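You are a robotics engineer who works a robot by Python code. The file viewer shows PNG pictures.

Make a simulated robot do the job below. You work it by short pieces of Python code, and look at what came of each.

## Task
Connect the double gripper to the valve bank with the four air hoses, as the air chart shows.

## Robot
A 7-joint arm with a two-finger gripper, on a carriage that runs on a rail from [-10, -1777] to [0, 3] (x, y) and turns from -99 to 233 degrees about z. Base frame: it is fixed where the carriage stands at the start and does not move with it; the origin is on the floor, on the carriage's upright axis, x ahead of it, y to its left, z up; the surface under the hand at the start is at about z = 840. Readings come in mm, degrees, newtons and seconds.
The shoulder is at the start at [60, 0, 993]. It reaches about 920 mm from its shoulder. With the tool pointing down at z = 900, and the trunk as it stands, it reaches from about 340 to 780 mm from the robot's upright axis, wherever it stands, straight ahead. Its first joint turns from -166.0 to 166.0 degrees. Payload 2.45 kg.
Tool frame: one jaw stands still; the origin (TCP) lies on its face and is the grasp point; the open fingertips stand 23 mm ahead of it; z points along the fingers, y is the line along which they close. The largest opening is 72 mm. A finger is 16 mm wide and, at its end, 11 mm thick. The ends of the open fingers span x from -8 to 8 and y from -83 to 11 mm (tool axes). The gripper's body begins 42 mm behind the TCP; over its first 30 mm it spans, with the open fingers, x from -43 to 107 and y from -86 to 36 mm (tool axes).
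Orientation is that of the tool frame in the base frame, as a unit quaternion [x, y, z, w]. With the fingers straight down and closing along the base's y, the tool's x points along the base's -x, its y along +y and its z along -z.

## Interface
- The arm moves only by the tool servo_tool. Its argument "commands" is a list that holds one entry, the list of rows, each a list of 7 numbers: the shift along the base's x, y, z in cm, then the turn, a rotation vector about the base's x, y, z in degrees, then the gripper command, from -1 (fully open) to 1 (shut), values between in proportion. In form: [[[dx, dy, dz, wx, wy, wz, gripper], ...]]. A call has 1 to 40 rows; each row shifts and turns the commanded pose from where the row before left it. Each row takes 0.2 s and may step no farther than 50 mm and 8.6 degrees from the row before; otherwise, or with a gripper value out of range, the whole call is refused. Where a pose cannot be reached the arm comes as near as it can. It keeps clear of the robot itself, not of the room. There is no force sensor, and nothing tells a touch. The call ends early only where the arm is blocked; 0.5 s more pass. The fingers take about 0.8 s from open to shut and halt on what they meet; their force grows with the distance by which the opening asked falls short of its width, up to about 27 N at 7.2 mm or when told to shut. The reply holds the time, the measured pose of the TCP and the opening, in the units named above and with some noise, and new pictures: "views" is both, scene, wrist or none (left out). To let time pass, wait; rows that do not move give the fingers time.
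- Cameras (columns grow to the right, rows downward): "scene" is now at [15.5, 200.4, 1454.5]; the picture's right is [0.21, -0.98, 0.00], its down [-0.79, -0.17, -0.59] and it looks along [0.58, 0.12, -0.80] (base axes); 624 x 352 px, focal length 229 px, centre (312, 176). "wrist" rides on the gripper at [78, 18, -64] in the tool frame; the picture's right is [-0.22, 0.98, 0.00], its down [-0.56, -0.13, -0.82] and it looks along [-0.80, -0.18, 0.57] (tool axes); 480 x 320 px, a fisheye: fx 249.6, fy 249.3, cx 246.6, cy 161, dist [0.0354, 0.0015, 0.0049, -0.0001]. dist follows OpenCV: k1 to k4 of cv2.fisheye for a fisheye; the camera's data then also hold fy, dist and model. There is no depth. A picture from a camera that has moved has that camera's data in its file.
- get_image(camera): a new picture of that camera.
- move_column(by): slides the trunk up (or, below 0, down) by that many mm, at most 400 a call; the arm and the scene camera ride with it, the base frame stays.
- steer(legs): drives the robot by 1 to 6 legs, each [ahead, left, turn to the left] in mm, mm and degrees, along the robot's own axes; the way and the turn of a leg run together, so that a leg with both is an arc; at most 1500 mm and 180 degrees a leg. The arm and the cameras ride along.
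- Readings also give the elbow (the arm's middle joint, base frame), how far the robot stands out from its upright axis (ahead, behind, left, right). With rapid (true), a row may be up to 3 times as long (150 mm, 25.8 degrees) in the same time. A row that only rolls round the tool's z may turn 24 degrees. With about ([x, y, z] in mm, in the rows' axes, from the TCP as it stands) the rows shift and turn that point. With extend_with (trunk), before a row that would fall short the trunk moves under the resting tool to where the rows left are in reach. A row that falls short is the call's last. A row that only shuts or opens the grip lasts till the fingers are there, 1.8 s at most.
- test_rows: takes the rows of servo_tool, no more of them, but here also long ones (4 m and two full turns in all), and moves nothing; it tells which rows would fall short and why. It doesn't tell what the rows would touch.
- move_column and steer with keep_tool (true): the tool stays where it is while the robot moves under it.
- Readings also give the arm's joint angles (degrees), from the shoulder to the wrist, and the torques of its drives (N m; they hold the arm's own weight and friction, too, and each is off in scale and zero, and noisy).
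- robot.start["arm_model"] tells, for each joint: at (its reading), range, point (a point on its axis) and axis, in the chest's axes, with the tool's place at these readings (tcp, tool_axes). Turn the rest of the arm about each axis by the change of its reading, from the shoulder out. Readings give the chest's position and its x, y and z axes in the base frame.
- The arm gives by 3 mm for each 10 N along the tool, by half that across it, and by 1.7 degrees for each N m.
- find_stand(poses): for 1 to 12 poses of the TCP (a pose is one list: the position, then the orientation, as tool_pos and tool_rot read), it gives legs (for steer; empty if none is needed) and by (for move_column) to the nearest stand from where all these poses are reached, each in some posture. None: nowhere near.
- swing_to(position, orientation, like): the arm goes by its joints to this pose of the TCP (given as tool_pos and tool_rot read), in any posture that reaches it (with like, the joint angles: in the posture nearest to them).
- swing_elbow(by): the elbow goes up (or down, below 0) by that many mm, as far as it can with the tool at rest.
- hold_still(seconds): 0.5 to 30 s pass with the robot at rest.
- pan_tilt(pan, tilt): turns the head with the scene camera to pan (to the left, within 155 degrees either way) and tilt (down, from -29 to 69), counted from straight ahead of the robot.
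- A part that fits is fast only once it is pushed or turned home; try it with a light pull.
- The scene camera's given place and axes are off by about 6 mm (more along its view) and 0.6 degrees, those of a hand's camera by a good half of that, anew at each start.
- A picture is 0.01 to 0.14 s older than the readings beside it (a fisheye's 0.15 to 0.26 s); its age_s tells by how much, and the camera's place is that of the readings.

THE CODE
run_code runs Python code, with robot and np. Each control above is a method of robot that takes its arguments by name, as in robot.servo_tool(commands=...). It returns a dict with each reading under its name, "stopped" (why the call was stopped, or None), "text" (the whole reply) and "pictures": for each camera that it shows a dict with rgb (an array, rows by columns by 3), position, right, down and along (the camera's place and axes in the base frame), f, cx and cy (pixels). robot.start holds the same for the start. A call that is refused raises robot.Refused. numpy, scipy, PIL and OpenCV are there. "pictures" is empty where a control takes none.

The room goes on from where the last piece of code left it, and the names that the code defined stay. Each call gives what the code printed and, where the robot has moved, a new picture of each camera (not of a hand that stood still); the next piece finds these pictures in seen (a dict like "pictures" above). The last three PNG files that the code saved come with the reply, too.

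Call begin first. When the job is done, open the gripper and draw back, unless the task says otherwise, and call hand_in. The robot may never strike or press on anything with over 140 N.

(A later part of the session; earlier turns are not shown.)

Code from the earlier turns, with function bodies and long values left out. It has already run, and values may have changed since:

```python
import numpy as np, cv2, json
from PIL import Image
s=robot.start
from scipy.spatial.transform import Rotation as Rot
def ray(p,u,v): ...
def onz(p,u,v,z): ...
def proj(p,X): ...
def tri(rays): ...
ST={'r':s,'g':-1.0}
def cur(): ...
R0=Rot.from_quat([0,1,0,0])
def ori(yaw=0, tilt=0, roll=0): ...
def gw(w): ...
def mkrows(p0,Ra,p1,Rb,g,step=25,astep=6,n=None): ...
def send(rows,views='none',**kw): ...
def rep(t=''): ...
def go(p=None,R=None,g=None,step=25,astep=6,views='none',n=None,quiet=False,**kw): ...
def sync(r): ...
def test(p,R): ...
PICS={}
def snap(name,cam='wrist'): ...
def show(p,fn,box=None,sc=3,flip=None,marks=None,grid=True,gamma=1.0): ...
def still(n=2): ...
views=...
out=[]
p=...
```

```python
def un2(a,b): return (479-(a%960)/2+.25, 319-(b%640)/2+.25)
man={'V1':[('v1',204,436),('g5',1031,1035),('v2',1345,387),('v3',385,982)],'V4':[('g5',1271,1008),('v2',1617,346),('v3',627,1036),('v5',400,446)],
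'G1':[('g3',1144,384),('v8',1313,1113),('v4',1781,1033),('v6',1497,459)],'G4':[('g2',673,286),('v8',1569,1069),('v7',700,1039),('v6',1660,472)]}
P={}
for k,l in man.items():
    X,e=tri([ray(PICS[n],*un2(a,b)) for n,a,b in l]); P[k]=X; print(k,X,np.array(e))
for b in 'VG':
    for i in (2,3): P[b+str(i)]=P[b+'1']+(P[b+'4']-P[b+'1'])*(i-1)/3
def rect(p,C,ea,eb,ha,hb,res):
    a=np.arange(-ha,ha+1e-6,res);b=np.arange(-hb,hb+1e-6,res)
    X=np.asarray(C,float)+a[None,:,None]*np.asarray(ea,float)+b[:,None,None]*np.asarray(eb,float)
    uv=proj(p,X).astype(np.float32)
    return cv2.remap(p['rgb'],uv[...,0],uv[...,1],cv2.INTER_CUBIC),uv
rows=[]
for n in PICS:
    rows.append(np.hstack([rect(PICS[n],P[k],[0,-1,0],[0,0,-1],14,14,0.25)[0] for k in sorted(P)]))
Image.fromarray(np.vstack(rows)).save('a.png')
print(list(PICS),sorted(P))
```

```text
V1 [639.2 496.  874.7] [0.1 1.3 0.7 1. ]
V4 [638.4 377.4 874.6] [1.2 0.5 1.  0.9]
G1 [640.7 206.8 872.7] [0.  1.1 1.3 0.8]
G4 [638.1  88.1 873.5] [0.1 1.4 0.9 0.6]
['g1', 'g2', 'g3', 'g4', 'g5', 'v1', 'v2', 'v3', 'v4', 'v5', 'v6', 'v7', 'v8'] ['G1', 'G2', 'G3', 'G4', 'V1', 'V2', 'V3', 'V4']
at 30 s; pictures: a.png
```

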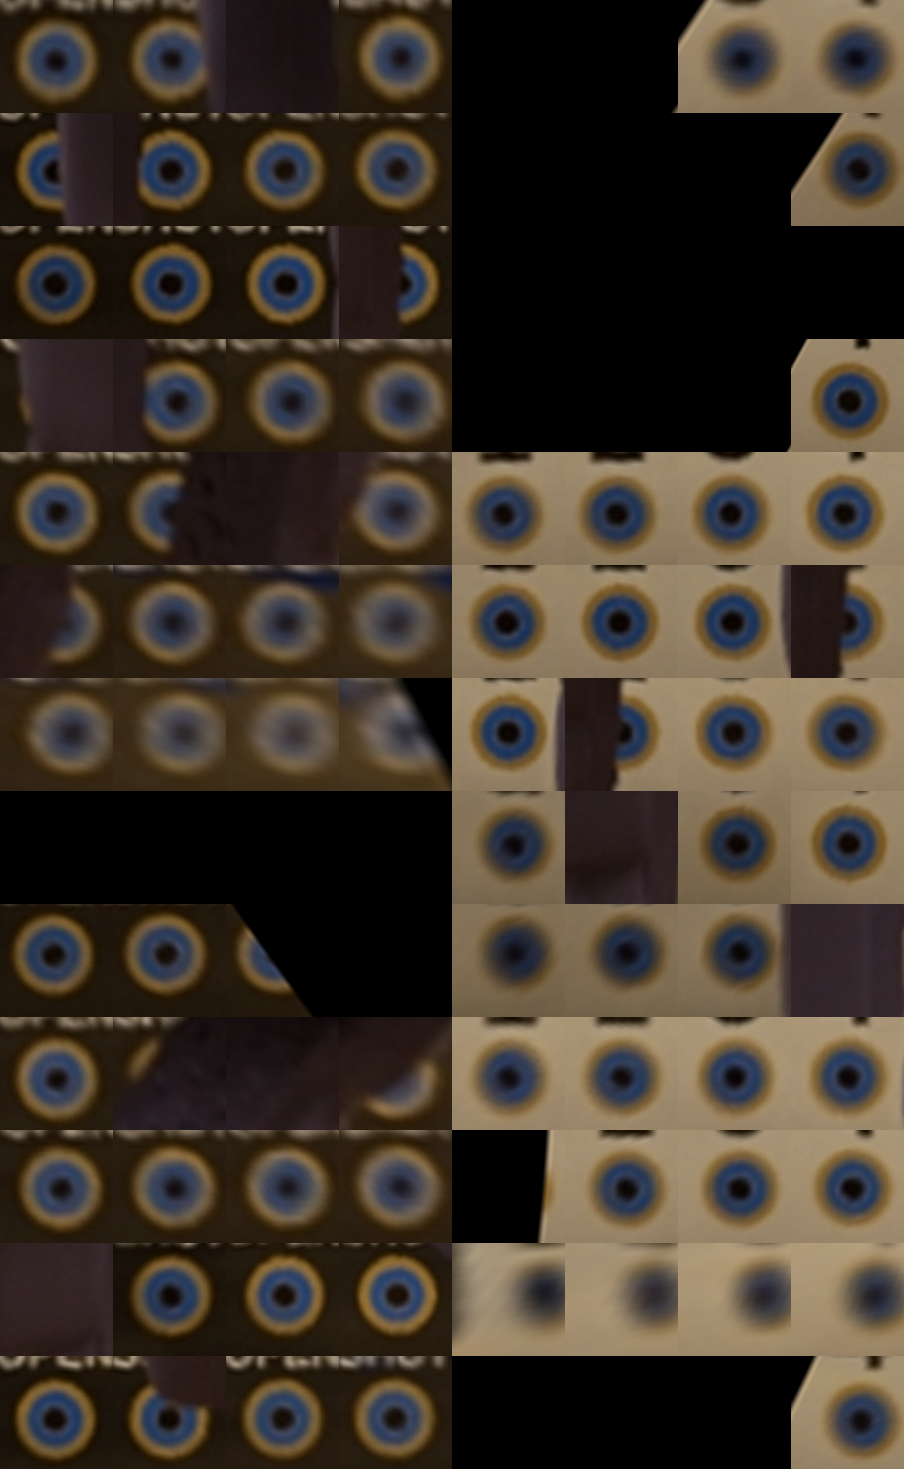

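```python
from scipy.optimize import least_squares, minimize
def portc(p,C):
    im,uv=rect(p,C,[0,-1,0],[0,0,-1],16,16,0.25)
    H,W=p['rgb'].shape[:2]
    c=uv[24:-24,24:-24]
    if c[...,0].min()<0 or c[...,0].max()>W-1 or c[...,1].min()<0 or c[...,1].max()>H-1: return None
    im=im.astype(np.float32)
    rr=np.arange(0.5,10.6,0.5);th=np.linspace(0,2*np.pi,36,endpoint=False)
    def cost(x):
        a=(64+(x[0]+rr[:,None]*np.cos(th))*4).astype(np.float32);b=(64+(x[1]+rr[:,None]*np.sin(th))*4).astype(np.float32)
        from scipy.ndimage import map_coordinates
        v=np.stack([map_coordinates(im[...,k],[b,a],order=1) for k in range(3)],-1)
        return v.var(1).mean()/(v.reshape(-1,3).var(0).mean()+1e-6)
    r=minimize(cost,[0,0],method='Nelder-Mead',options=dict(initial_simplex=[[0,0],[1,0],[0,1]],xatol=0.01,fatol=1e-5))
    X=C+np.array([0,-r.x[0],-r.x[1]])
    return proj(p,X),r.fun,r.x
OBS=[]
for n in PICS:
    for k in sorted(P):
        o=portc(PICS[n],P[k])
        if o is not None and o[1]<0.09 and np.abs(o[2]).max()<4 and np.linalg.norm(P[k]-PICS[n]['position'])<330: OBS.append((n,k,o[0]))
print(len(OBS),[(n,k) for n,k,_ in OBS])
def corr(p,x,y=None):
    M=np.stack([p['right'],p['down'],p['along']],1)
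    M=Rot.from_matrix(M).as_matrix()
    q=dict(p); q['position']=p['position']+M@x[:3]
    M2=M@Rot.from_rotvec(x[3:6],degrees=True).as_matrix()
    if y is not None:
        q['position']=q['position']+y[:3]; M2=Rot.from_rotvec(y[3:6],degrees=True).as_matrix()@M2
    q['right'],q['down'],q['along']=M2.T
    return q
def BA(OBS,pv=True):
    names=sorted({o[0] for o in OBS}); ks=sorted({o[1] for o in OBS})
    def res(x):
        he=x[:6];PP=x[6:6+3*len(ks)].reshape(-1,3);Y=x[6+3*len(ks):].reshape(-1,6)
        cams={n:corr(PICS[n],he,Y[i]) for i,n in enumerate(names)}
        r=[(proj(cams[n],PP[ks.index(k)])-uv)/0.15 for n,k,uv in OBS]
        return np.r_[np.ravel(r),he[:3]/4,he[3:]/0.5,(Y[:,:3]/0.4).ravel(),(Y[:,3:]/0.1).ravel()]
    x0=np.r_[np.zeros(6),np.ravel([P[k] for k in ks]),np.zeros(6*len(names))]
    r=least_squares(res,x0); x=r.x
    cov=np.linalg.inv(r.jac.T@r.jac)
    with np.printoptions(precision=2):
        print('he',x[:6],'sd',np.sqrt(np.diag(cov))[:6],'rms px',np.sqrt(np.mean(r.fun[:2*len(OBS)]**2))*.15)
        Q=dict(zip(ks,x[6:6+3*len(ks)].reshape(-1,3)))
        for i,k in enumerate(ks): print(k,Q[k],np.sqrt(np.diag(cov))[6+3*i:9+3*i])
        for n,y in zip(names,x[6+3*len(ks):].reshape(-1,6)): print(n,y)
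    return x[:6],Q
HE,Q=BA(OBS)
for n in ['g1','g2','v1','v8']:
    p=PICS[n]; M=np.stack([p['right'],p['down'],p['along']],1)
    with np.printoptions(precision=3): print(p['tR'].inv().apply(p['position']-p['tp']),(p['tR'].inv()*Rot.from_matrix(M)).as_rotvec(degrees=True))
```

```text
49 [('g1', 'G1'), ('g1', 'G2'), ('g1', 'G4'), ('g2', 'G2'), ('g2', 'G3'), ('g2', 'G4'), ('g3', 'G1'), ('g3', 'G2'), ('g3', 'G3'), ('g4', 'G3'), ('g4', 'G4'), ('g4', 'V4'), ('g5', 'G1'), ('g5', 'V1'), ('g5', 'V2'), ('g5', 'V3'), ('g5', 'V4'), ('v1', 'G2'), ('v1', 'V1'), ('v1', 'V2'), ('v1', 'V3'), ('v2', 'V1'), ('v2', 'V3'), ('v2', 'V4'), ('v3', 'V1'), ('v3', 'V3'), ('v3', 'V4'), ('v4', 'G1'), ('v4', 'G2'), ('v4', 'V1'), ('v4', 'V2'), ('v4', 'V3'), ('v5', 'G1'), ('v5', 'V1'), ('v5', 'V2'), ('v5', 'V3'), ('v5', 'V4'), ('v6', 'G1'), ('v6', 'G2'), ('v6', 'G3'), ('v6', 'V2'), ('v6', 'V3'), ('v6', 'V4'), ('v7', 'G2'), ('v7', 'G3'), ('v7', 'G4'), ('v8', 'G1'), ('v8', 'G3'), ('v8', 'G4')]
he [ 1.71  1.15 -0.47  0.04  0.27  0.17] sd [0.55 0.85 0.6  0.11 0.14 0.08] rms px 0.04088634847512226
G1 [640.53 209.64 873.58] [0.57 0.62 0.93]
G2 [640.33 169.65 873.51] [0.61 0.61 0.95]
G3 [640.26 129.6  873.29] [0.68 0.6  0.97]
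G4 [640.1   89.6  873.14] [0.79 0.58 0.99]
V1 [640.14 498.92 875.5 ] [0.97 0.63 0.98]
V2 [640.05 459.36 875.32] [0.91 0.63 0.96]
V3 [640.1  419.66 875.06] [0.75 0.59 0.93]
V4 [640.17 379.94 874.77] [0.74 0.58 0.93]
g1 [ 0.17 -0.01 -0.17  0.01  0.01  0.01]
g2 [-0.13  0.2  -0.13  0.    0.04  0.03]
g3 [-0.    0.18 -0.3  -0.03  0.06  0.05]
g4 [ 0.18  0.3  -0.01  0.04 -0.02  0.11]
g5 [ 0.52 -0.57  0.09  0.01 -0.08 -0.1 ]
v1 [ 0.14 -0.21 -0.12 -0.04  0.01 -0.03]
v2 [-0.07  0.2  -0.31 -0.01  0.07  0.07]
v3 [-0.05  0.04  0.21  0.06 -0.03 -0.  ]
v4 [-0.12 -0.15 -0.29 -0.06  0.07  0.  ]
v5 [-0.11  0.15  0.01 -0.04  0.01  0.02]
v6 [-0.16  0.14  0.58  0.06 -0.11  0.  ]
v7 [-0.03 -0.17 -0.17 -0.03  0.04 -0.03]
v8 [-0.32 -0.11  0.61  0.   -0.1  -0.08]
[ 79.3  17.3 -62.4] [-39.131 -48.755  93.68 ]
[ 78.9  18.7 -61.8] [-39.146 -48.805  93.69 ]
[ 78.492  18.8   -62.712] [-39.102 -48.71   93.706]
[ 79.552  19.305 -62.343] [-39.073 -48.838  93.512]
at 30 s; pictures: none, as the robot has not moved
```

```python
L=[]
with np.printoptions(precision=2):
  for i in range(8):
    r=send([[0,0,0,0,0,0,ST['g']]],views='wrist'); p=r['pictures']['wrist']; tp,tR=cur()
    M=np.stack([p['right'],p['down'],p['along']],1)
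    p2=robot.get_image(camera='wrist')['pictures']['wrist']
    print(tp,p['position'],p2['position'],tR.inv().apply(p['position']-tp),(tR.inv()*Rot.from_matrix(M)).as_rotvec(degrees=True),r['tool_rot'],r['chest position'],r['robot x, y, heading'],r['joint torques'])
  print(ST['cp'])
print(r['text'])
```

```text
[540.8 168.8 948. ] [442.5 188.2 971.1] [442.5 188.2 971.1] [ 79.37  19.4  -62.42] [-39.09 -48.82  93.67] [0.0, 0.976, 0.0, 0.216] [-0.2, -0.5, 994.5] [-5.7, -1.9, -0.1] [-0.31, -19.68, -1.4, -6.54, -0.12, -0.38, -0.03]
[540.8 168.8 948.1] [442.5 188.1 971.1] [442.5 188.1 971.1] [ 79.42  19.39 -62.29] [-39.02 -48.89  93.59] [0.0, 0.976, 0.001, 0.216] [-0.2, -0.5, 994.5] [-5.7, -1.9, -0.1] [-0.4, -19.77, -1.46, -6.47, -0.13, -0.39, -0.01]
[540.8 168.8 948.1] [442.5 188.1 971.1] [442.5 188.1 971.1] [ 79.42  19.3  -62.33] [-39.09 -48.81  93.67] [0.0, 0.976, 0.0, 0.216] [-0.2, -0.5, 994.5] [-5.7, -1.9, -0.1] [-0.46, -19.8, -1.5, -6.4, -0.12, -0.4, -0.01]
[540.8 168.8 948.1] [442.5 188.1 971.1] [442.5 188.1 971.1] [ 79.45  19.12 -62.34] [-39.15 -48.74  93.58] [0.001, 0.976, 0.0, 0.216] [-0.2, -0.5, 994.5] [-5.7, -1.9, -0.1] [-0.51, -19.79, -1.49, -6.48, -0.12, -0.42, -0.01]
[540.8 168.8 948.1] [442.5 188.1 971.1] [442.5 188.1 971.1] [ 79.45  19.12 -62.34] [-39.15 -48.74  93.58] [0.001, 0.976, 0.0, 0.216] [-0.2, -0.5, 994.5] [-5.7, -1.9, -0.1] [-0.38, -19.72, -1.53, -6.43, -0.12, -0.41, -0.01]
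[540.8 168.8 948.1] [442.5 188.1 971.1] [442.5 188.1 971.1] [ 79.6   19.12 -62.15] [-39.26 -48.84  93.55] [0.001, 0.977, 0.0, 0.215] [-0.2, -0.5, 994.5] [-5.7, -1.9, -0.1] [-0.38, -19.72, -1.47, -6.49, -0.13, -0.42, -0.01]
[540.8 168.8 948.1] [442.5 188.1 971.1] [442.5 188.1 971.1] [ 79.45  19.12 -62.34] [-39.15 -48.75  93.58] [0.001, 0.976, 0.0, 0.216] [-0.2, -0.5, 994.5] [-5.7, -1.9, -0.1] [-0.36, -19.75, -1.48, -6.47, -0.14, -0.38, -0.01]
[540.8 168.8 948.1] [442.5 188.1 971.1] [442.5 188.1 971.1] [ 79.45  19.12 -62.34] [-39.15 -48.74  93.58] [0.001, 0.976, 0.0, 0.216] [-0.2, -0.5, 994.5] [-5.7, -1.9, -0.1] [-0.46, -19.63, -1.48, -6.48, -0.14, -0.37, -0.02]
[540. 170. 950.]
time_s: 32.0
tool_pos: [540.8, 168.8, 948.1]
tool_rot: [0.001, 0.976, 0.0, 0.216]
width: 71.8
joint angles: [-37.1, 26.1, -18.2, 116.6, -9.3, 17.6, 22.3]
joint torques: [-0.46, -19.63, -1.48, -6.48, -0.14, -0.37, -0.02]
elbow: [234.4, 119.1, 1340.5]
joints allow a turn about the tool's z of: [240.0, -240.0]
trunk travel left (down, up): [-476.0, 114.0]
robot x, y, heading: [-5.7, -1.9, -0.1]
stands out: [559.0, 228.0, 231.0, 1988.0]
chest position: [-0.2, -0.5, 994.5]
chest axes: [[1.0, 0.0, 0.0], [0.0, 1.0, 0.0], [0.0, 0.0, 1.0]]
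head pan, tilt: [11.9, 53.5]
at 32 s; pictures: scene, wrist
```

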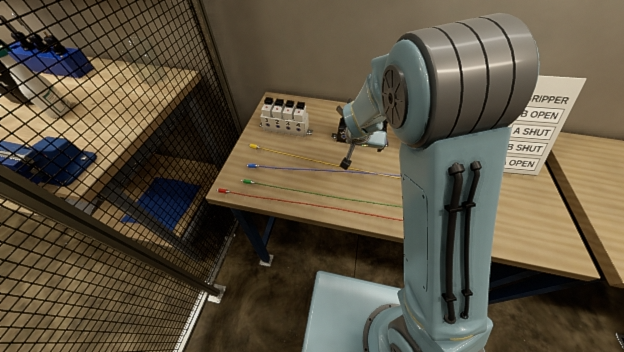

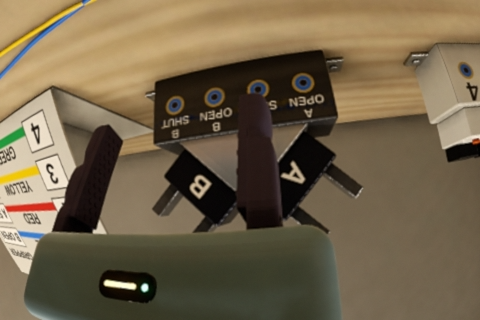

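```python
Ms=[]
with np.printoptions(precision=2):
  for n,p in PICS.items():
    M=Rot.from_matrix(np.stack([p['right'],p['down'],p['along']],1))
    Ms.append((p['tR'].inv()*M).as_rotvec())
  RTC=Rot.from_rotvec(np.mean(Ms,0)); TTC=np.array([78,18,-64.])
  for n,p in PICS.items():
    M=Rot.from_matrix(np.stack([p['right'],p['down'],p['along']],1)); Rt=M*RTC.inv()
    print(n,'tp-cp',p['tp']-p['cp'],'cam-cp',p['position']-Rt.apply(TTC)-p['cp'],'camintool(tp)',Rt.inv().apply(p['position']-p['tp']),'camintool(cp)',Rt.inv().apply(p['position']-p['cp']))
PICS0={n:dict(p) for n,p in PICS.items()}
def withpose(p,tp,tR):
    q=dict(p); q['position']=tp+tR.apply(TTC); q['right'],q['down'],q['along']=(tR*RTC).as_matrix().T; return q
for src in ('t','c'):
    print(src)
    for n,p in PICS0.items(): PICS[n]=withpose(p,p[src+'p'],p[src+'R'])
    BA(OBS)
PICS.update(PICS0)
```

```text
g1 tp-cp [-0.6 -0.5  2.2] cam-cp [-1.89 -1.18  0.61] camintool(tp) [ 79.29  17.32 -62.41] camintool(cp) [ 79.89  16.82 -64.61]
g2 tp-cp [ 1.  -1.1  1.3] cam-cp [ 0.15 -0.43 -0.83] camintool(tp) [ 78.85  18.67 -61.87] camintool(cp) [ 77.85  17.57 -63.17]
g3 tp-cp [ 0.6 -1.8 -0.8] cam-cp [-0.24 -1.1  -1.97] camintool(tp) [ 79.02  18.7  -62.99] camintool(cp) [ 78.57  16.9  -62.1 ]
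g4 tp-cp [ 0.  -1.3  0.7] cam-cp [-1.51 -1.35 -1.95] camintool(tp) [ 79.79  17.32 -61.62] camintool(cp) [ 79.13  16.14 -62.21]
g5 tp-cp [ 0.2 -1.7 -0.1] cam-cp [-1.32  0.26 -0.73] camintool(tp) [ 79.6   19.96 -63.65] camintool(cp) [ 79.42  18.26 -63.51]
v1 tp-cp [-1.6 -1.5  2. ] cam-cp [-1.64 -0.67  0.56] camintool(tp) [ 78.53  18.83 -62.65] camintool(cp) [ 79.36  17.34 -65.08]
v2 tp-cp [-0.3 -1.4 -1. ] cam-cp [-1.52 -1.48 -1.71] camintool(tp) [ 79.37  17.92 -63.63] camintool(cp) [ 79.92  16.52 -62.74]
v3 tp-cp [-1.5 -0.7 -0.6] cam-cp [-1.9  -0.85 -1.5 ] camintool(tp) [ 78.56  18.14 -63.19] camintool(cp) [ 80.24  18.57 -62.88]
v4 tp-cp [-0.8 -2.1  0.2] cam-cp [-2.26 -0.13  1.01] camintool(tp) [ 78.07  20.46 -64.8 ] camintool(cp) [ 79.92  19.19 -65.01]
v5 tp-cp [-0.5 -1.5 -0.5] cam-cp [-0.91 -0.03 -0.62] camintool(tp) [ 78.55  19.34 -63.51] camintool(cp) [ 79.03  17.76 -63.68]
v6 tp-cp [-1.1 -1.  -0.7] cam-cp [-2.27 -0.77 -2.39] camintool(tp) [ 79.52  18.8  -62.85] camintool(cp) [ 80.85  18.09 -62.17]
v7 tp-cp [-0.2 -2.  -2. ] cam-cp [-0.6  -0.91 -2.06] camintool(tp) [ 77.62  19.09 -63.87] camintool(cp) [ 79.38  17.68 -62.15]
v8 tp-cp [ 0.8 -1.2 -1.9] cam-cp [ 0.12  0.1  -3.95] camintool(tp) [ 79.49  19.3  -62.43] camintool(cp) [ 79.56  18.1  -60.37]
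t
he [ 2.16 -0.7   0.22 -0.05  0.12 -0.04] sd [0.55 0.86 0.6  0.11 0.14 0.08] rms px 0.041654192346725176
G1 [641.32 208.73 873.41] [0.57 0.62 0.93]
G2 [641.05 168.84 873.48] [0.61 0.61 0.95]
G3 [640.82 128.84 873.5 ] [0.68 0.6  0.97]
G4 [640.47  88.94 873.59] [0.79 0.58 0.99]
V1 [642.49 498.89 873.39] [0.98 0.63 0.99]
V2 [642.42 459.05 873.35] [0.91 0.63 0.97]
V3 [642.29 419.03 873.33] [0.75 0.59 0.93]
V4 [642.2  379.09 873.28] [0.75 0.58 0.93]
g1 [ 0.19 -0.47 -0.21 -0.04  0.02 -0.14]
g2 [-0.18  0.13 -0.32  0.05  0.08  0.01]
g3 [ 0.02  0.2  -0.01 -0.01  0.    0.05]
g4 [ 0.2  -0.23 -0.79  0.03  0.13  0.01]
g5 [ 0.04  0.02  0.34  0.02 -0.08  0.  ]
v1 [ 0.48 -0.14 -0.58  0.02  0.07  0.03]
v2 [-0.29  0.16 -0.36 -0.    0.1   0.03]
v3 [ 0.2  -0.46  0.12 -0.02 -0.05 -0.11]
v4 [-0.32  0.32  0.43  0.1  -0.04  0.07]
v5 [ 0.06  0.16  0.27  0.01 -0.07  0.05]
v6 [-0.2   0.1   0.31  0.05 -0.04 -0.03]
v7 [ 0.24  0.05  0.4   0.01 -0.11  0.01]
v8 [-0.43  0.16  0.4  -0.04 -0.04  0.01]
c
he [ 2.99 -0.33 -1.3  -0.27 -0.03  0.09] sd [0.55 0.85 0.6  0.11 0.14 0.08] rms px 0.049387046358521904
G1 [640.39 210.45 875.39] [0.57 0.62 0.92]
G2 [640.17 170.6  875.39] [0.61 0.61 0.95]
G3 [639.86 130.56 875.46] [0.68 0.6  0.96]
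G4 [639.46  90.66 875.56] [0.79 0.58 0.98]
V1 [643.4  500.65 874.84] [0.98 0.63 0.98]
V2 [642.96 460.59 874.91] [0.91 0.63 0.96]
V3 [642.56 420.51 874.98] [0.75 0.59 0.93]
V4 [642.11 380.52 875.05] [0.75 0.58 0.93]
g1 [-0.17 -0.01  0.47 -0.01 -0.09 -0.04]
g2 [ 0.26  0.24  0.41 -0.01 -0.1   0.06]
g3 [-0.   -0.04 -0.19 -0.04  0.03  0.  ]
g4 [ 0.16 -0.38 -0.49  0.05  0.07 -0.07]
g5 [ 0.7  -0.36  0.22 -0.11 -0.12 -0.04]
v1 [-0.2  -0.15  0.54 -0.07 -0.09 -0.03]
v2 [-0.19 -0.05 -0.58 -0.04  0.13  0.02]
v3 [ 0.19  0.09 -0.16  0.02  0.01 -0.05]
v4 [-0.38  0.05  0.51  0.12 -0.05 -0.04]
v5 [ 0.22  0.27 -0.11 -0.06 -0.01  0.14]
v6 [-0.6   0.18  0.17  0.17  0.04 -0.02]
v7 [ 0.01  0.03 -0.43 -0.03  0.09  0.01]
v8 [-0.    0.14 -0.37  0.02  0.08  0.04]
at 32 s; pictures: none, as the robot has not moved
```

```python
for n,p in PICS0.items(): PICS[n]=withpose(p,p['tp'],p['tR'])
import io,contextlib
with contextlib.redirect_stdout(io.StringIO()): HE,Q=BA(OBS)
PORT=dict(Q)
def snap(name):
    r=send([[0,0,0,0,0,0,ST['g']]],views='wrist'); p=dict(r['pictures']['wrist'])
    p['tp'],p['tR']=cur(); p['cp']=ST['cp'].copy();p['cR']=ST['cR']; p['w']=r['width']
    p=corr(withpose(p,p['tp'],p['tR']),HE); PICS[name]=p; return p
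for n in PICS0: PICS[n]=corr(PICS[n],HE)
go([480,380,960],ori(45,15))
for pp,R in [([535,532,865],ori(80,25)),([450,504,865],ori(90,25)),([340,560,865],ori(90,25)),([500,500,900],ori(90,0))]:
    print(pp,test(pp,R))
go([490,500,905],ori(90,5)); p=snap('l1'); show(p,'a.png')
go([420,530,905],ori(90,5)); p=snap('l2'); show(p,'b.png')
```

```text
pos [477.9 377.5 959.1] err [-2.1 -2.5 -0.9] rerr [-0.2 -0.1 -0.1] w 71.8 q [-37.1  32.    6.9  98.9 -16.   39.9  -8.5] t 34.2
[535, 532, 865] every row is in reach
[450, 504, 865] every row is in reach
[340, 560, 865] every row is in reach
[500, 500, 900] every row is in reach
 pos [487.3 498.1 903.5] err [-2.7 -1.9 -1.5] rerr [-0.1  0.3 -0.1] w 71.8 q [-39.6  53.4  17.9  67.2 -31.5  67.7 -51.9] t 36.3
 pos [417.8 529.5 904.5] err [-2.2 -0.5 -0.5] rerr [-0.1  0.2 -0.1] w 71.8 q [-45.6  50.6  17.8  73.4 -30.4  63.2 -42.8] t 37.8
at 38 s; pictures: scene, wrist, a.png, b.png
```

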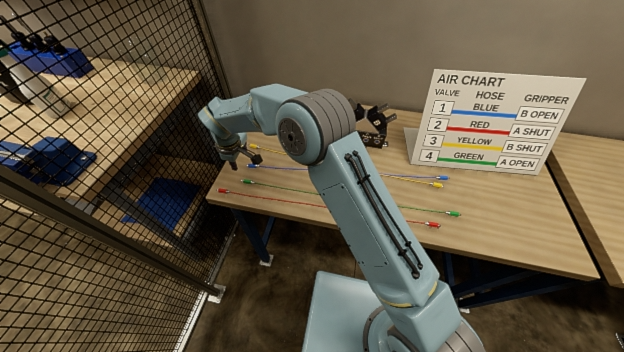

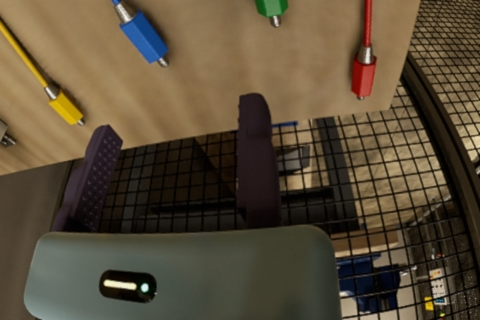

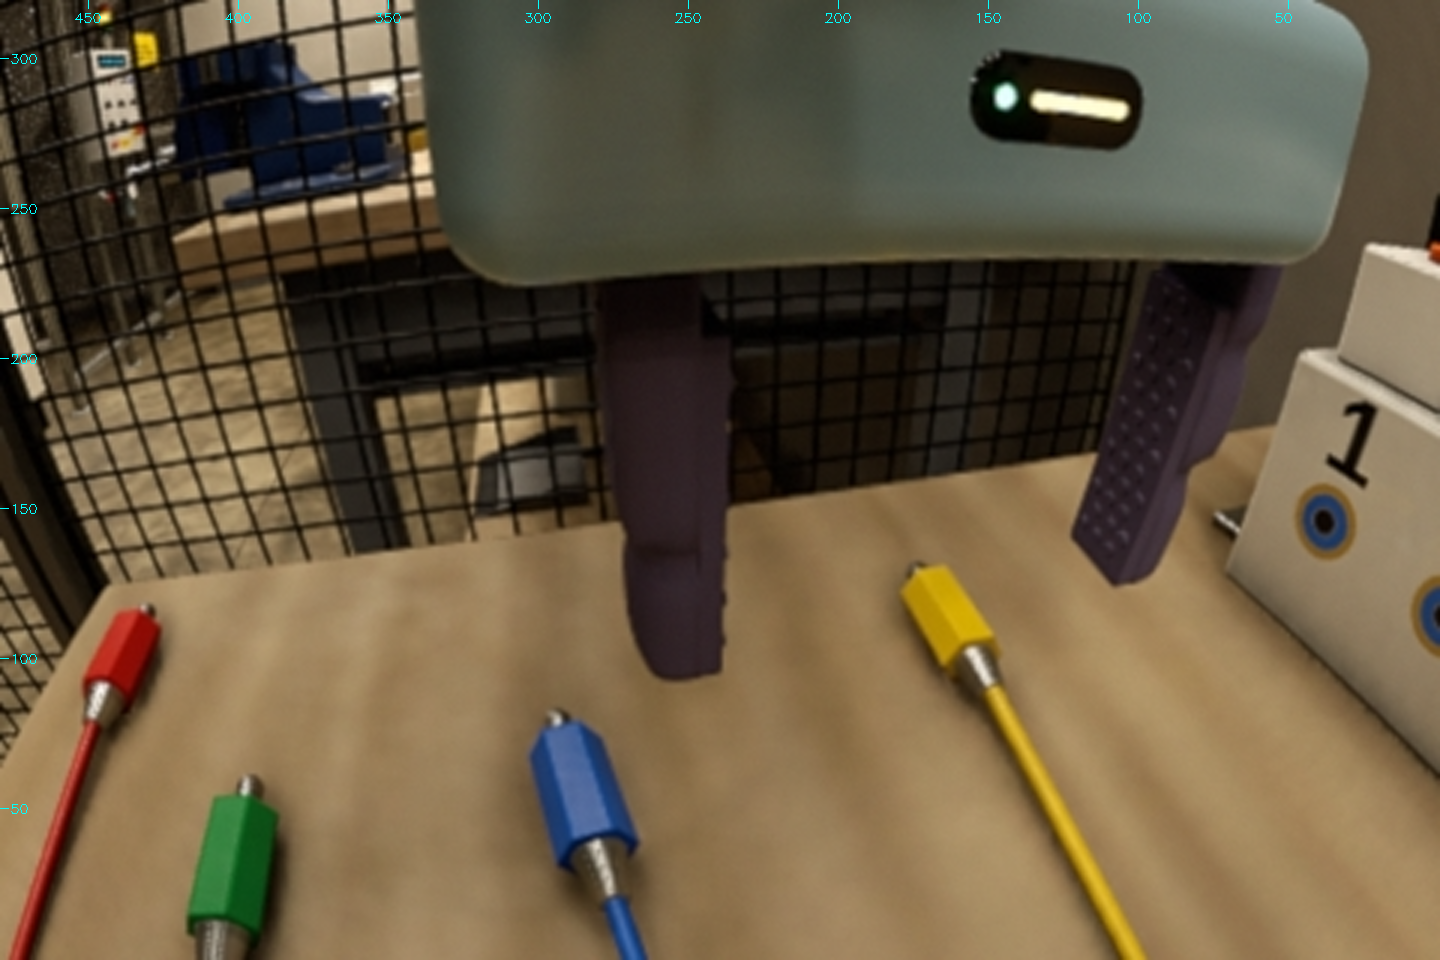

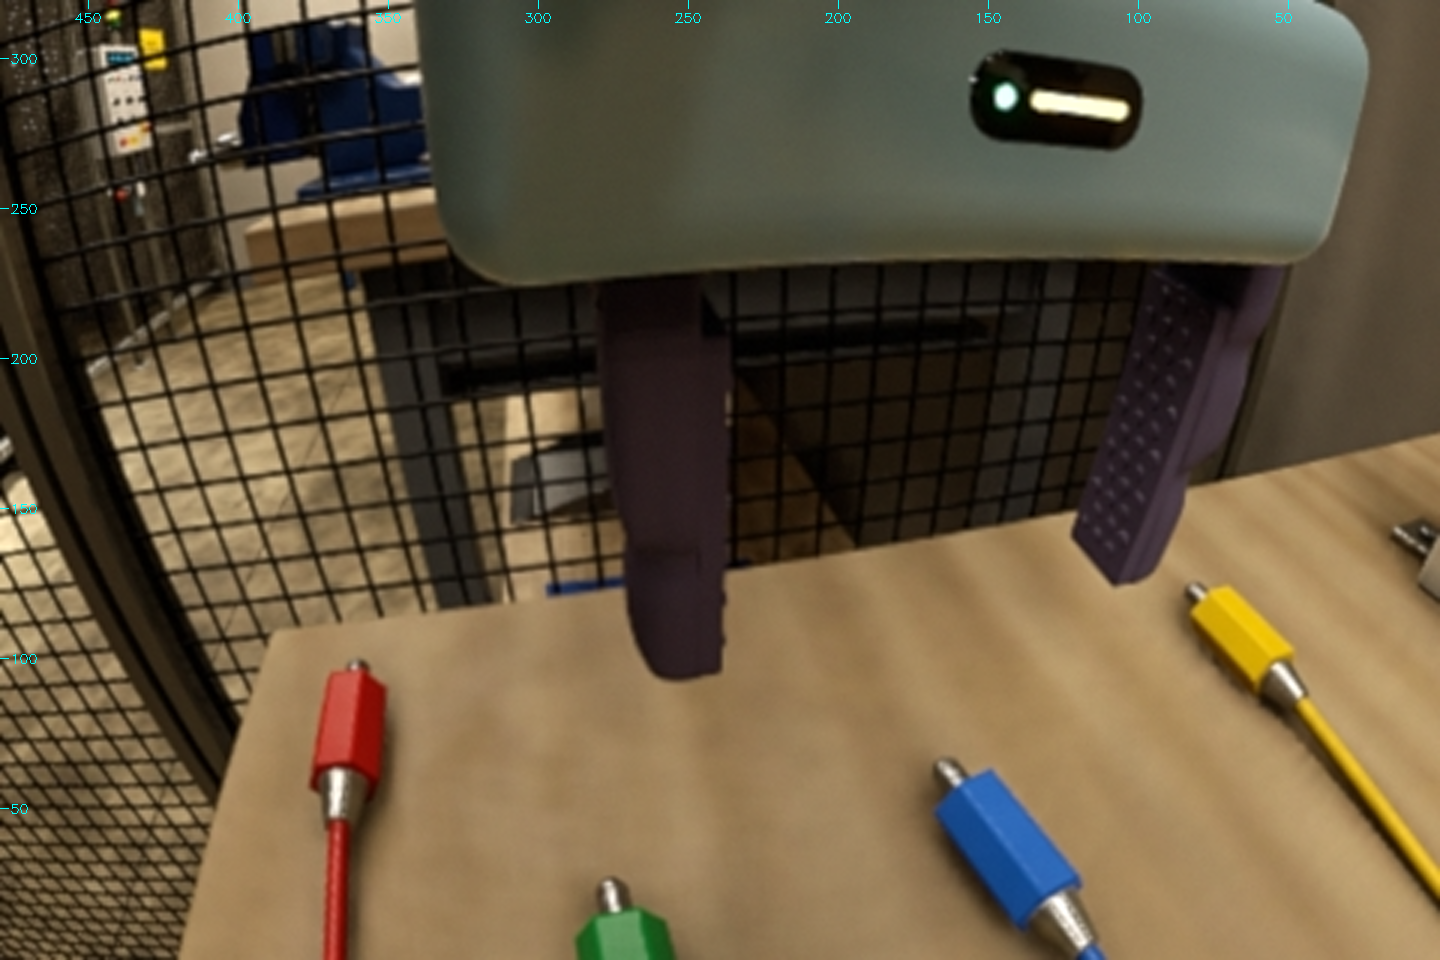

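```python
print(test([455,490,885],ori(10,-5)))
go([455,490,900],ori(10,-5)); go([440,490,880]); p=snap('l3'); show(p,'a.png')
go([500,505,880],ori(10,5)); p=snap('l4'); show(p,'b.png')
```

```text
every row is in reach
 pos [451.8 488.4 898.6] err [-3.2 -1.6 -1.4] rerr [ 0.1 -0.   0.2] w 71.8 q [-50.9  51.6  -1.1  69.6 -16.   73.8  17.1] t 41.3
 pos [437.9 489.8 878. ] err [-2.1 -0.2 -2. ] rerr [-0.  -0.1  0.2] w 71.8 q [-51.7  51.8  -0.8  73.3 -14.4  69.   19.5] t 42.0
 pos [498.5 502.  879.1] err [-1.5 -3.  -0.9] rerr [-0.2  0.3  0.3] w 71.8 q [-51.8  55.7  -4.4  64.7 -17.2  65.7  21. ] t 43.4
at 44 s; pictures: scene, wrist, a.png, b.png
```

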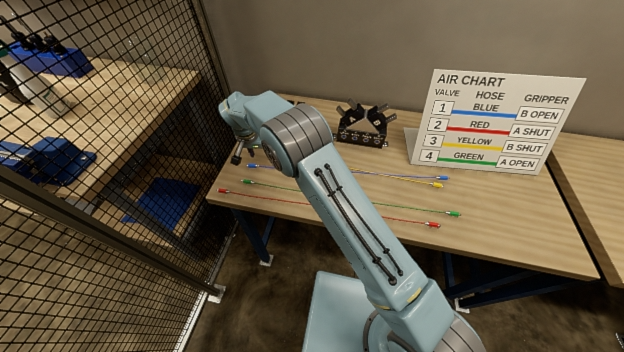

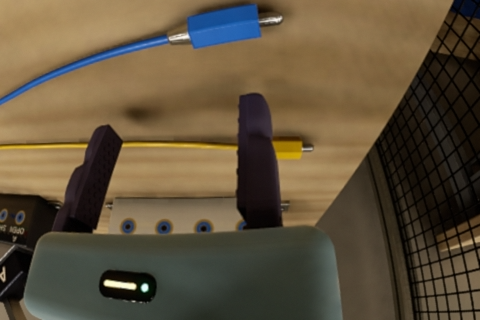

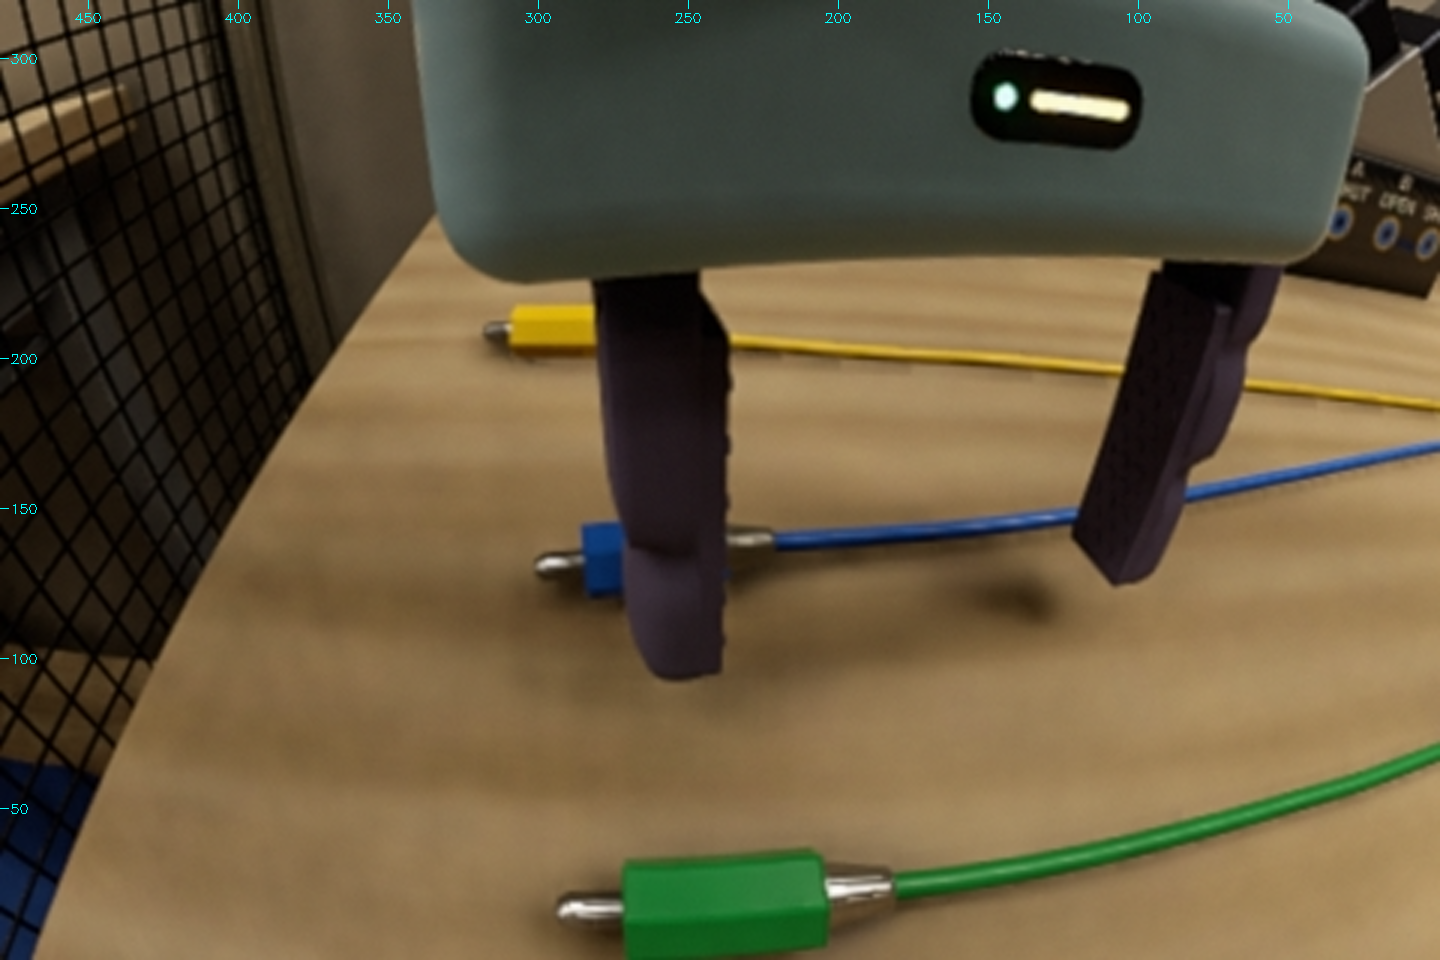

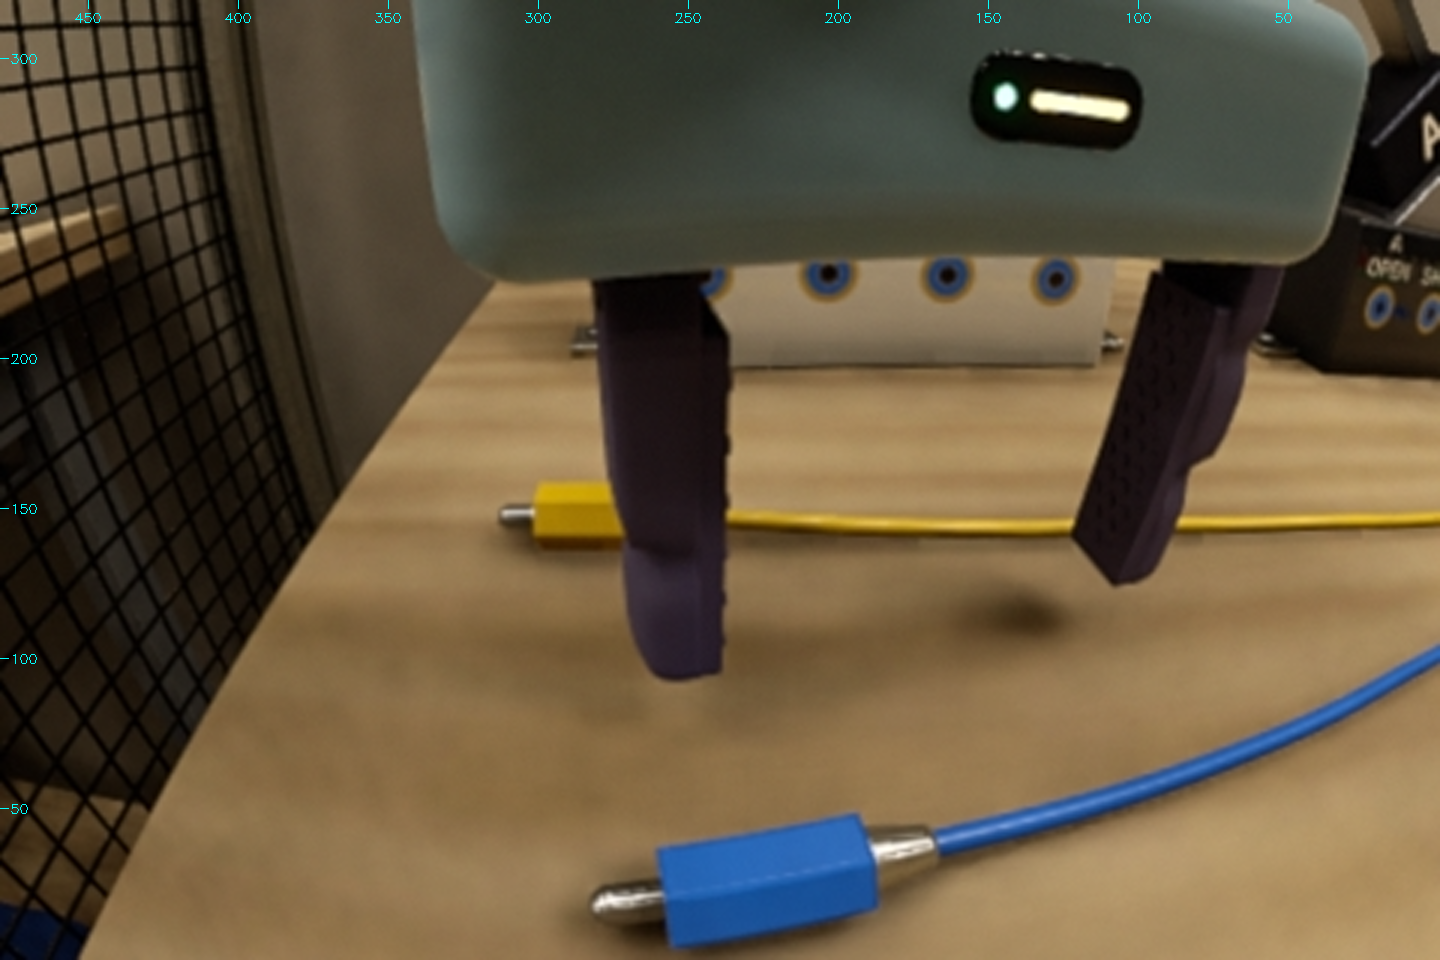

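```python
def un3(a,b): return (479-(a+.5)/3+.5, 319-(b+.5)/3+.5)
for k,l in dict(bj=[('l1',617,899),('l2',1089,953),('l3',775,541),('l4',937,843)],bt=[('l3',535,567),('l4',591,904),('l2',941,762)],yt=[('l3',482,332),('l4',498,516),('l2',1190,584)],gt=[('l3',557,910),('l2',611,880),('l1',251,777)]).items():
    print(k,*tri([ray(PICS[n],*un3(a,b)) for n,a,b in l]))
def member(rgb,c):
    f=rgb.astype(np.float32); R,G,B=f[...,0],f[...,1],f[...,2]; S=R+G+B+30
    if c=='b': m=((B-R)/S+0.18)/0.55
    if c=='g': m=((G-R)/S+0.08)/0.45
    if c=='r': m=((R-G)/S-0.09)/0.48
    if c=='y': m=((G-B)/S-0.15)/0.24
    return np.clip(m,0,1)
def frame(yaw,pitch,roll): return (Rot.from_euler('z',yaw,degrees=True)*Rot.from_euler('y',-pitch,degrees=True)*Rot.from_euler('x',roll,degrees=True))
def hexv(C,F,Rr,L):
    a=np.radians(np.arange(6)*60); v=np.array([[x,Rr*np.cos(t),Rr*np.sin(t)] for x in (L/2,-L/2) for t in a])
    return C+F.apply(v)
def cyl(C,F,x0,r0,x1,r1):
    a=np.radians(np.arange(12)*30); v=np.array([[x,r*np.cos(t),r*np.sin(t)] for x,r in ((x0,r0),(x1,r1)) for t in a])
    return C+F.apply(v)
from scipy.spatial import ConvexHull
def sdist(pts,UV):
    e=ConvexHull(pts).equations; return (UV@e[:,:2].T+e[:,2]).max(-1)
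def fingermask(p):
    f=p['rgb'].astype(np.float32); R,G,B=f[...,0],f[...,1],f[...,2]
    m=(f.max(-1)<100)&(R>G)&(B>G*0.95)&(R<1.9*G+8)&(B<1.9*G+8)
    m=cv2.morphologyEx(m.astype(np.uint8),cv2.MORPH_OPEN,np.ones((3,3),np.uint8))
    m[228:,20:345]=1
    return cv2.dilate(m,np.ones((5,5),np.uint8))>0
def fitplug(names,c,x0,free,prior=None,iters=3):
    # x: X,Y,Z,yaw,pitch,roll,R,L
    x=np.array(x0,float); free=list(free)
    for it in range(iters):
        D=[]
        for n in names:
            p=PICS[n]; F=frame(*x[3:6]); H,W=p['rgb'].shape[:2]
            UV=np.stack(np.meshgrid(np.arange(W),np.arange(H)),-1).astype(float)
            d=sdist(proj(p,hexv(x[:3],F,x[6],x[7])),UV)
            ok=(np.abs(d)<(12,5,3)[min(it,2)])&~fingermask(p)
            ok&=sdist(proj(p,cyl(x[:3],F,-x[7]/2,4.2,-x[7]/2-30,3.5)),UV)>1.5
            D.append((p,UV[ok],member(p['rgb'],c)[ok]))
        sg=(2.5,1.0,0.6)[min(it,2)]
        def res(z):
            y=x.copy();y[free]=z;F=frame(*y[3:6]); v=hexv(y[:3],F,y[6],y[7])
            r=[1/(1+np.exp(np.clip(sdist(proj(p,v),UV)/sg,-30,30)))-m for p,UV,m in D]
            if prior is not None: r.append(prior(y))
            return np.concatenate(r)
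        r=least_squares(res,x[free],diff_step=None,x_scale=1.0); x[free]=r.x
    return x,np.sqrt(np.mean(r.fun**2))
def overlay(n,x,sc=6,hw=60,hh=50,nose=10,gamma=1.0,extra=None):
    p=PICS[n];F=frame(*x[3:6]); uv=proj(p,hexv(x[:3],F,x[6],x[7])); c=proj(p,x[:3])
    H,W=p['rgb'].shape[:2]
    x0=int(np.clip(c[0]-hw,0,W-2*hw));y0=int(np.clip(c[1]-hh,0,H-2*hh))
    mk=list(uv)+[proj(p,x[:3]+F.apply([x[7]/2+nose,0,0])),proj(p,x[:3]+F.apply([-x[7]/2-10,0,0]))]
    if extra is not None: mk+=[proj(p,e) for e in extra]
    return show(p,None,(x0,y0,x0+2*hw,y0+2*hh),sc,marks=mk,gamma=gamma)
with np.printoptions(precision=2):
    xb,e=fitplug(['l1','l2','l3','l4'],'b',[461,503,846,98,0,0,8,28],range(8)); print(xb,e)
    xy,e=fitplug(['l1','l2','l3','l4','v3'],'y',[547,532,846,88,0,0,8,28],range(8)); print(xy,e)
Image.fromarray(np.vstack([np.hstack([overlay(n,x,4) for n in ['l1','l2','l3','l4']]) for x in (xb,xy)])).save('a.png')
```

```text
bj [464.6 475.9 847.4] [np.float64(0.18062049769001573), np.float64(0.3059457521085849), np.float64(1.0759763184980506), np.float64(0.9139567381071454)]
bt [459.5 521.6 845.9] [np.float64(0.778050623414285), np.float64(0.9277129660276012), np.float64(0.1909868128162947)]
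yt [552.8 550.  845.3] [np.float64(0.9330330281431786), np.float64(1.0148647267032593), np.float64(0.7566023726030309)]
gt [394.6 512.4 846.3] [np.float64(0.5153167982193217), np.float64(0.3115061088790108), np.float64(0.7204031426944937)]
[461.01 498.82 847.63  96.3   -3.19  11.27   7.16  25.95] 0.1438499975727965
[546.46 525.13 849.    82.35  -4.61  16.33   6.6   25.03] 0.17506251980503137
at 44 s; pictures: a.png
```

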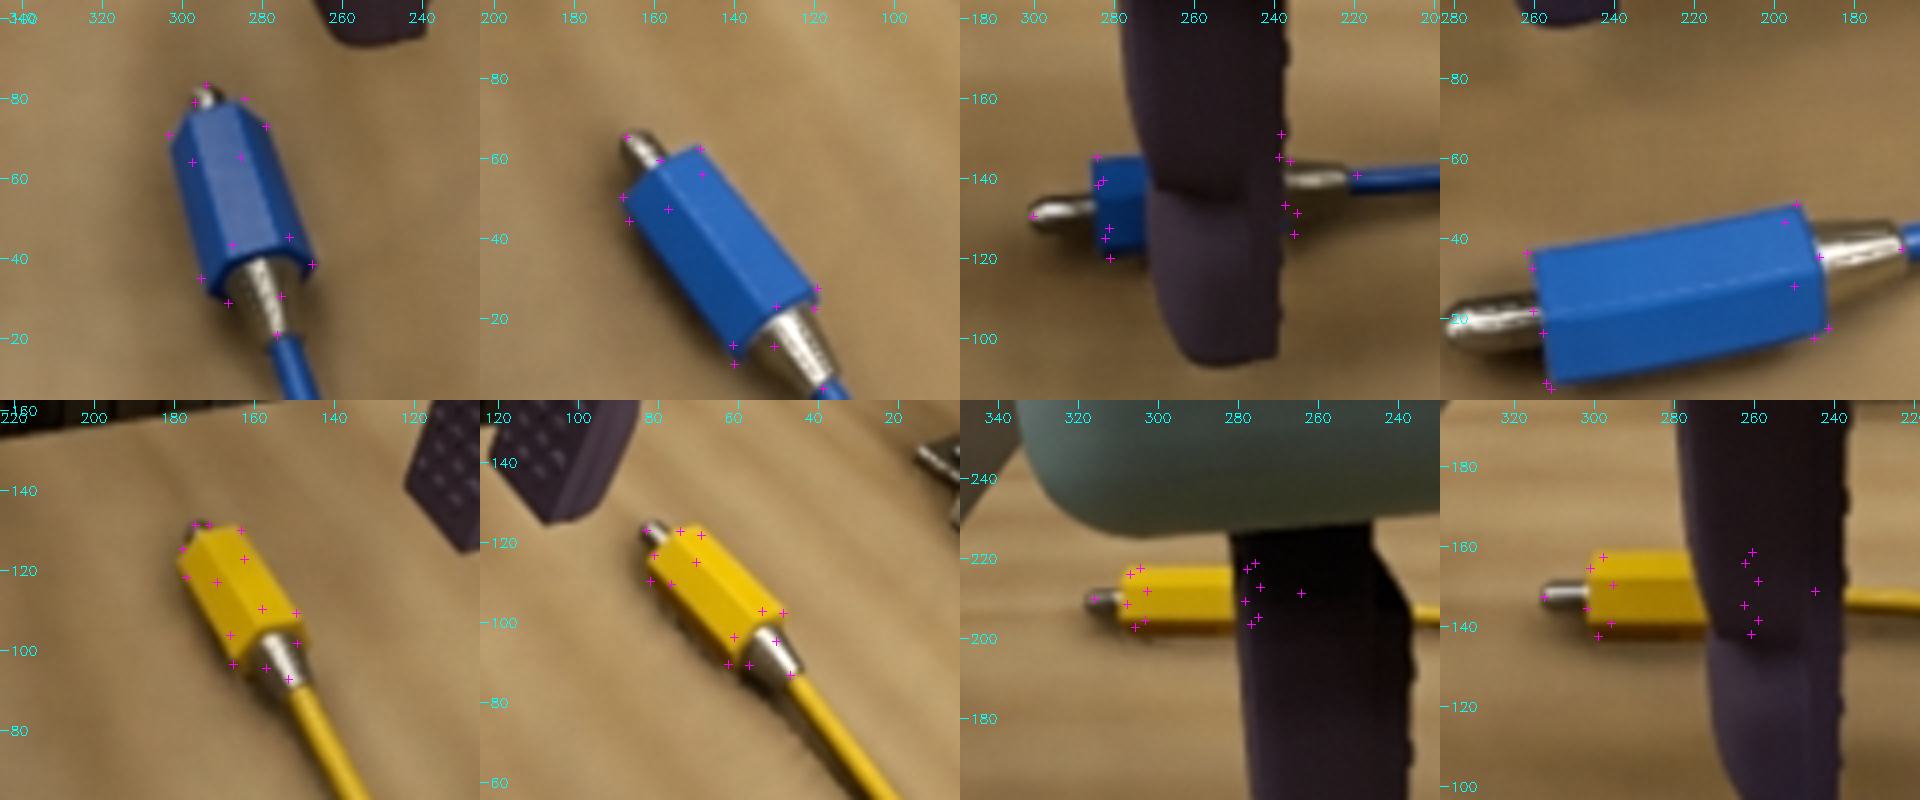

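```python
CT=corr(withpose(PICS['l4'],np.zeros(3),Rot.identity()),HE)   # camera in the tool frame
print(CT['position'])
p=dict(CT);p['rgb']=PICS['l4']['rgb']
mk=[proj(CT,[x,y,z]) for x in (-8,8) for y in (0,-71.8) for z in (23,10,0,-10,-20)]+[proj(CT,[8,11,23]),proj(CT,[8,-82.8,23])]
a=show(p,None,(215,80,295,180),9,marks=mk,gamma=.6); b=show(p,None,(65,110,145,210),9,marks=mk,gamma=.6)
Image.fromarray(np.hstack([a,b])).save('a.png')
a=show(PICS['g2'],None,(20,20,110,80),9); b=show(PICS['g1'],None,(125,35,215,95),9)
Image.fromarray(np.hstack([a,b])).save('b.png')
```

```text
[ 77.7  20.2 -63.3]
at 44 s; pictures: a.png, b.png
```

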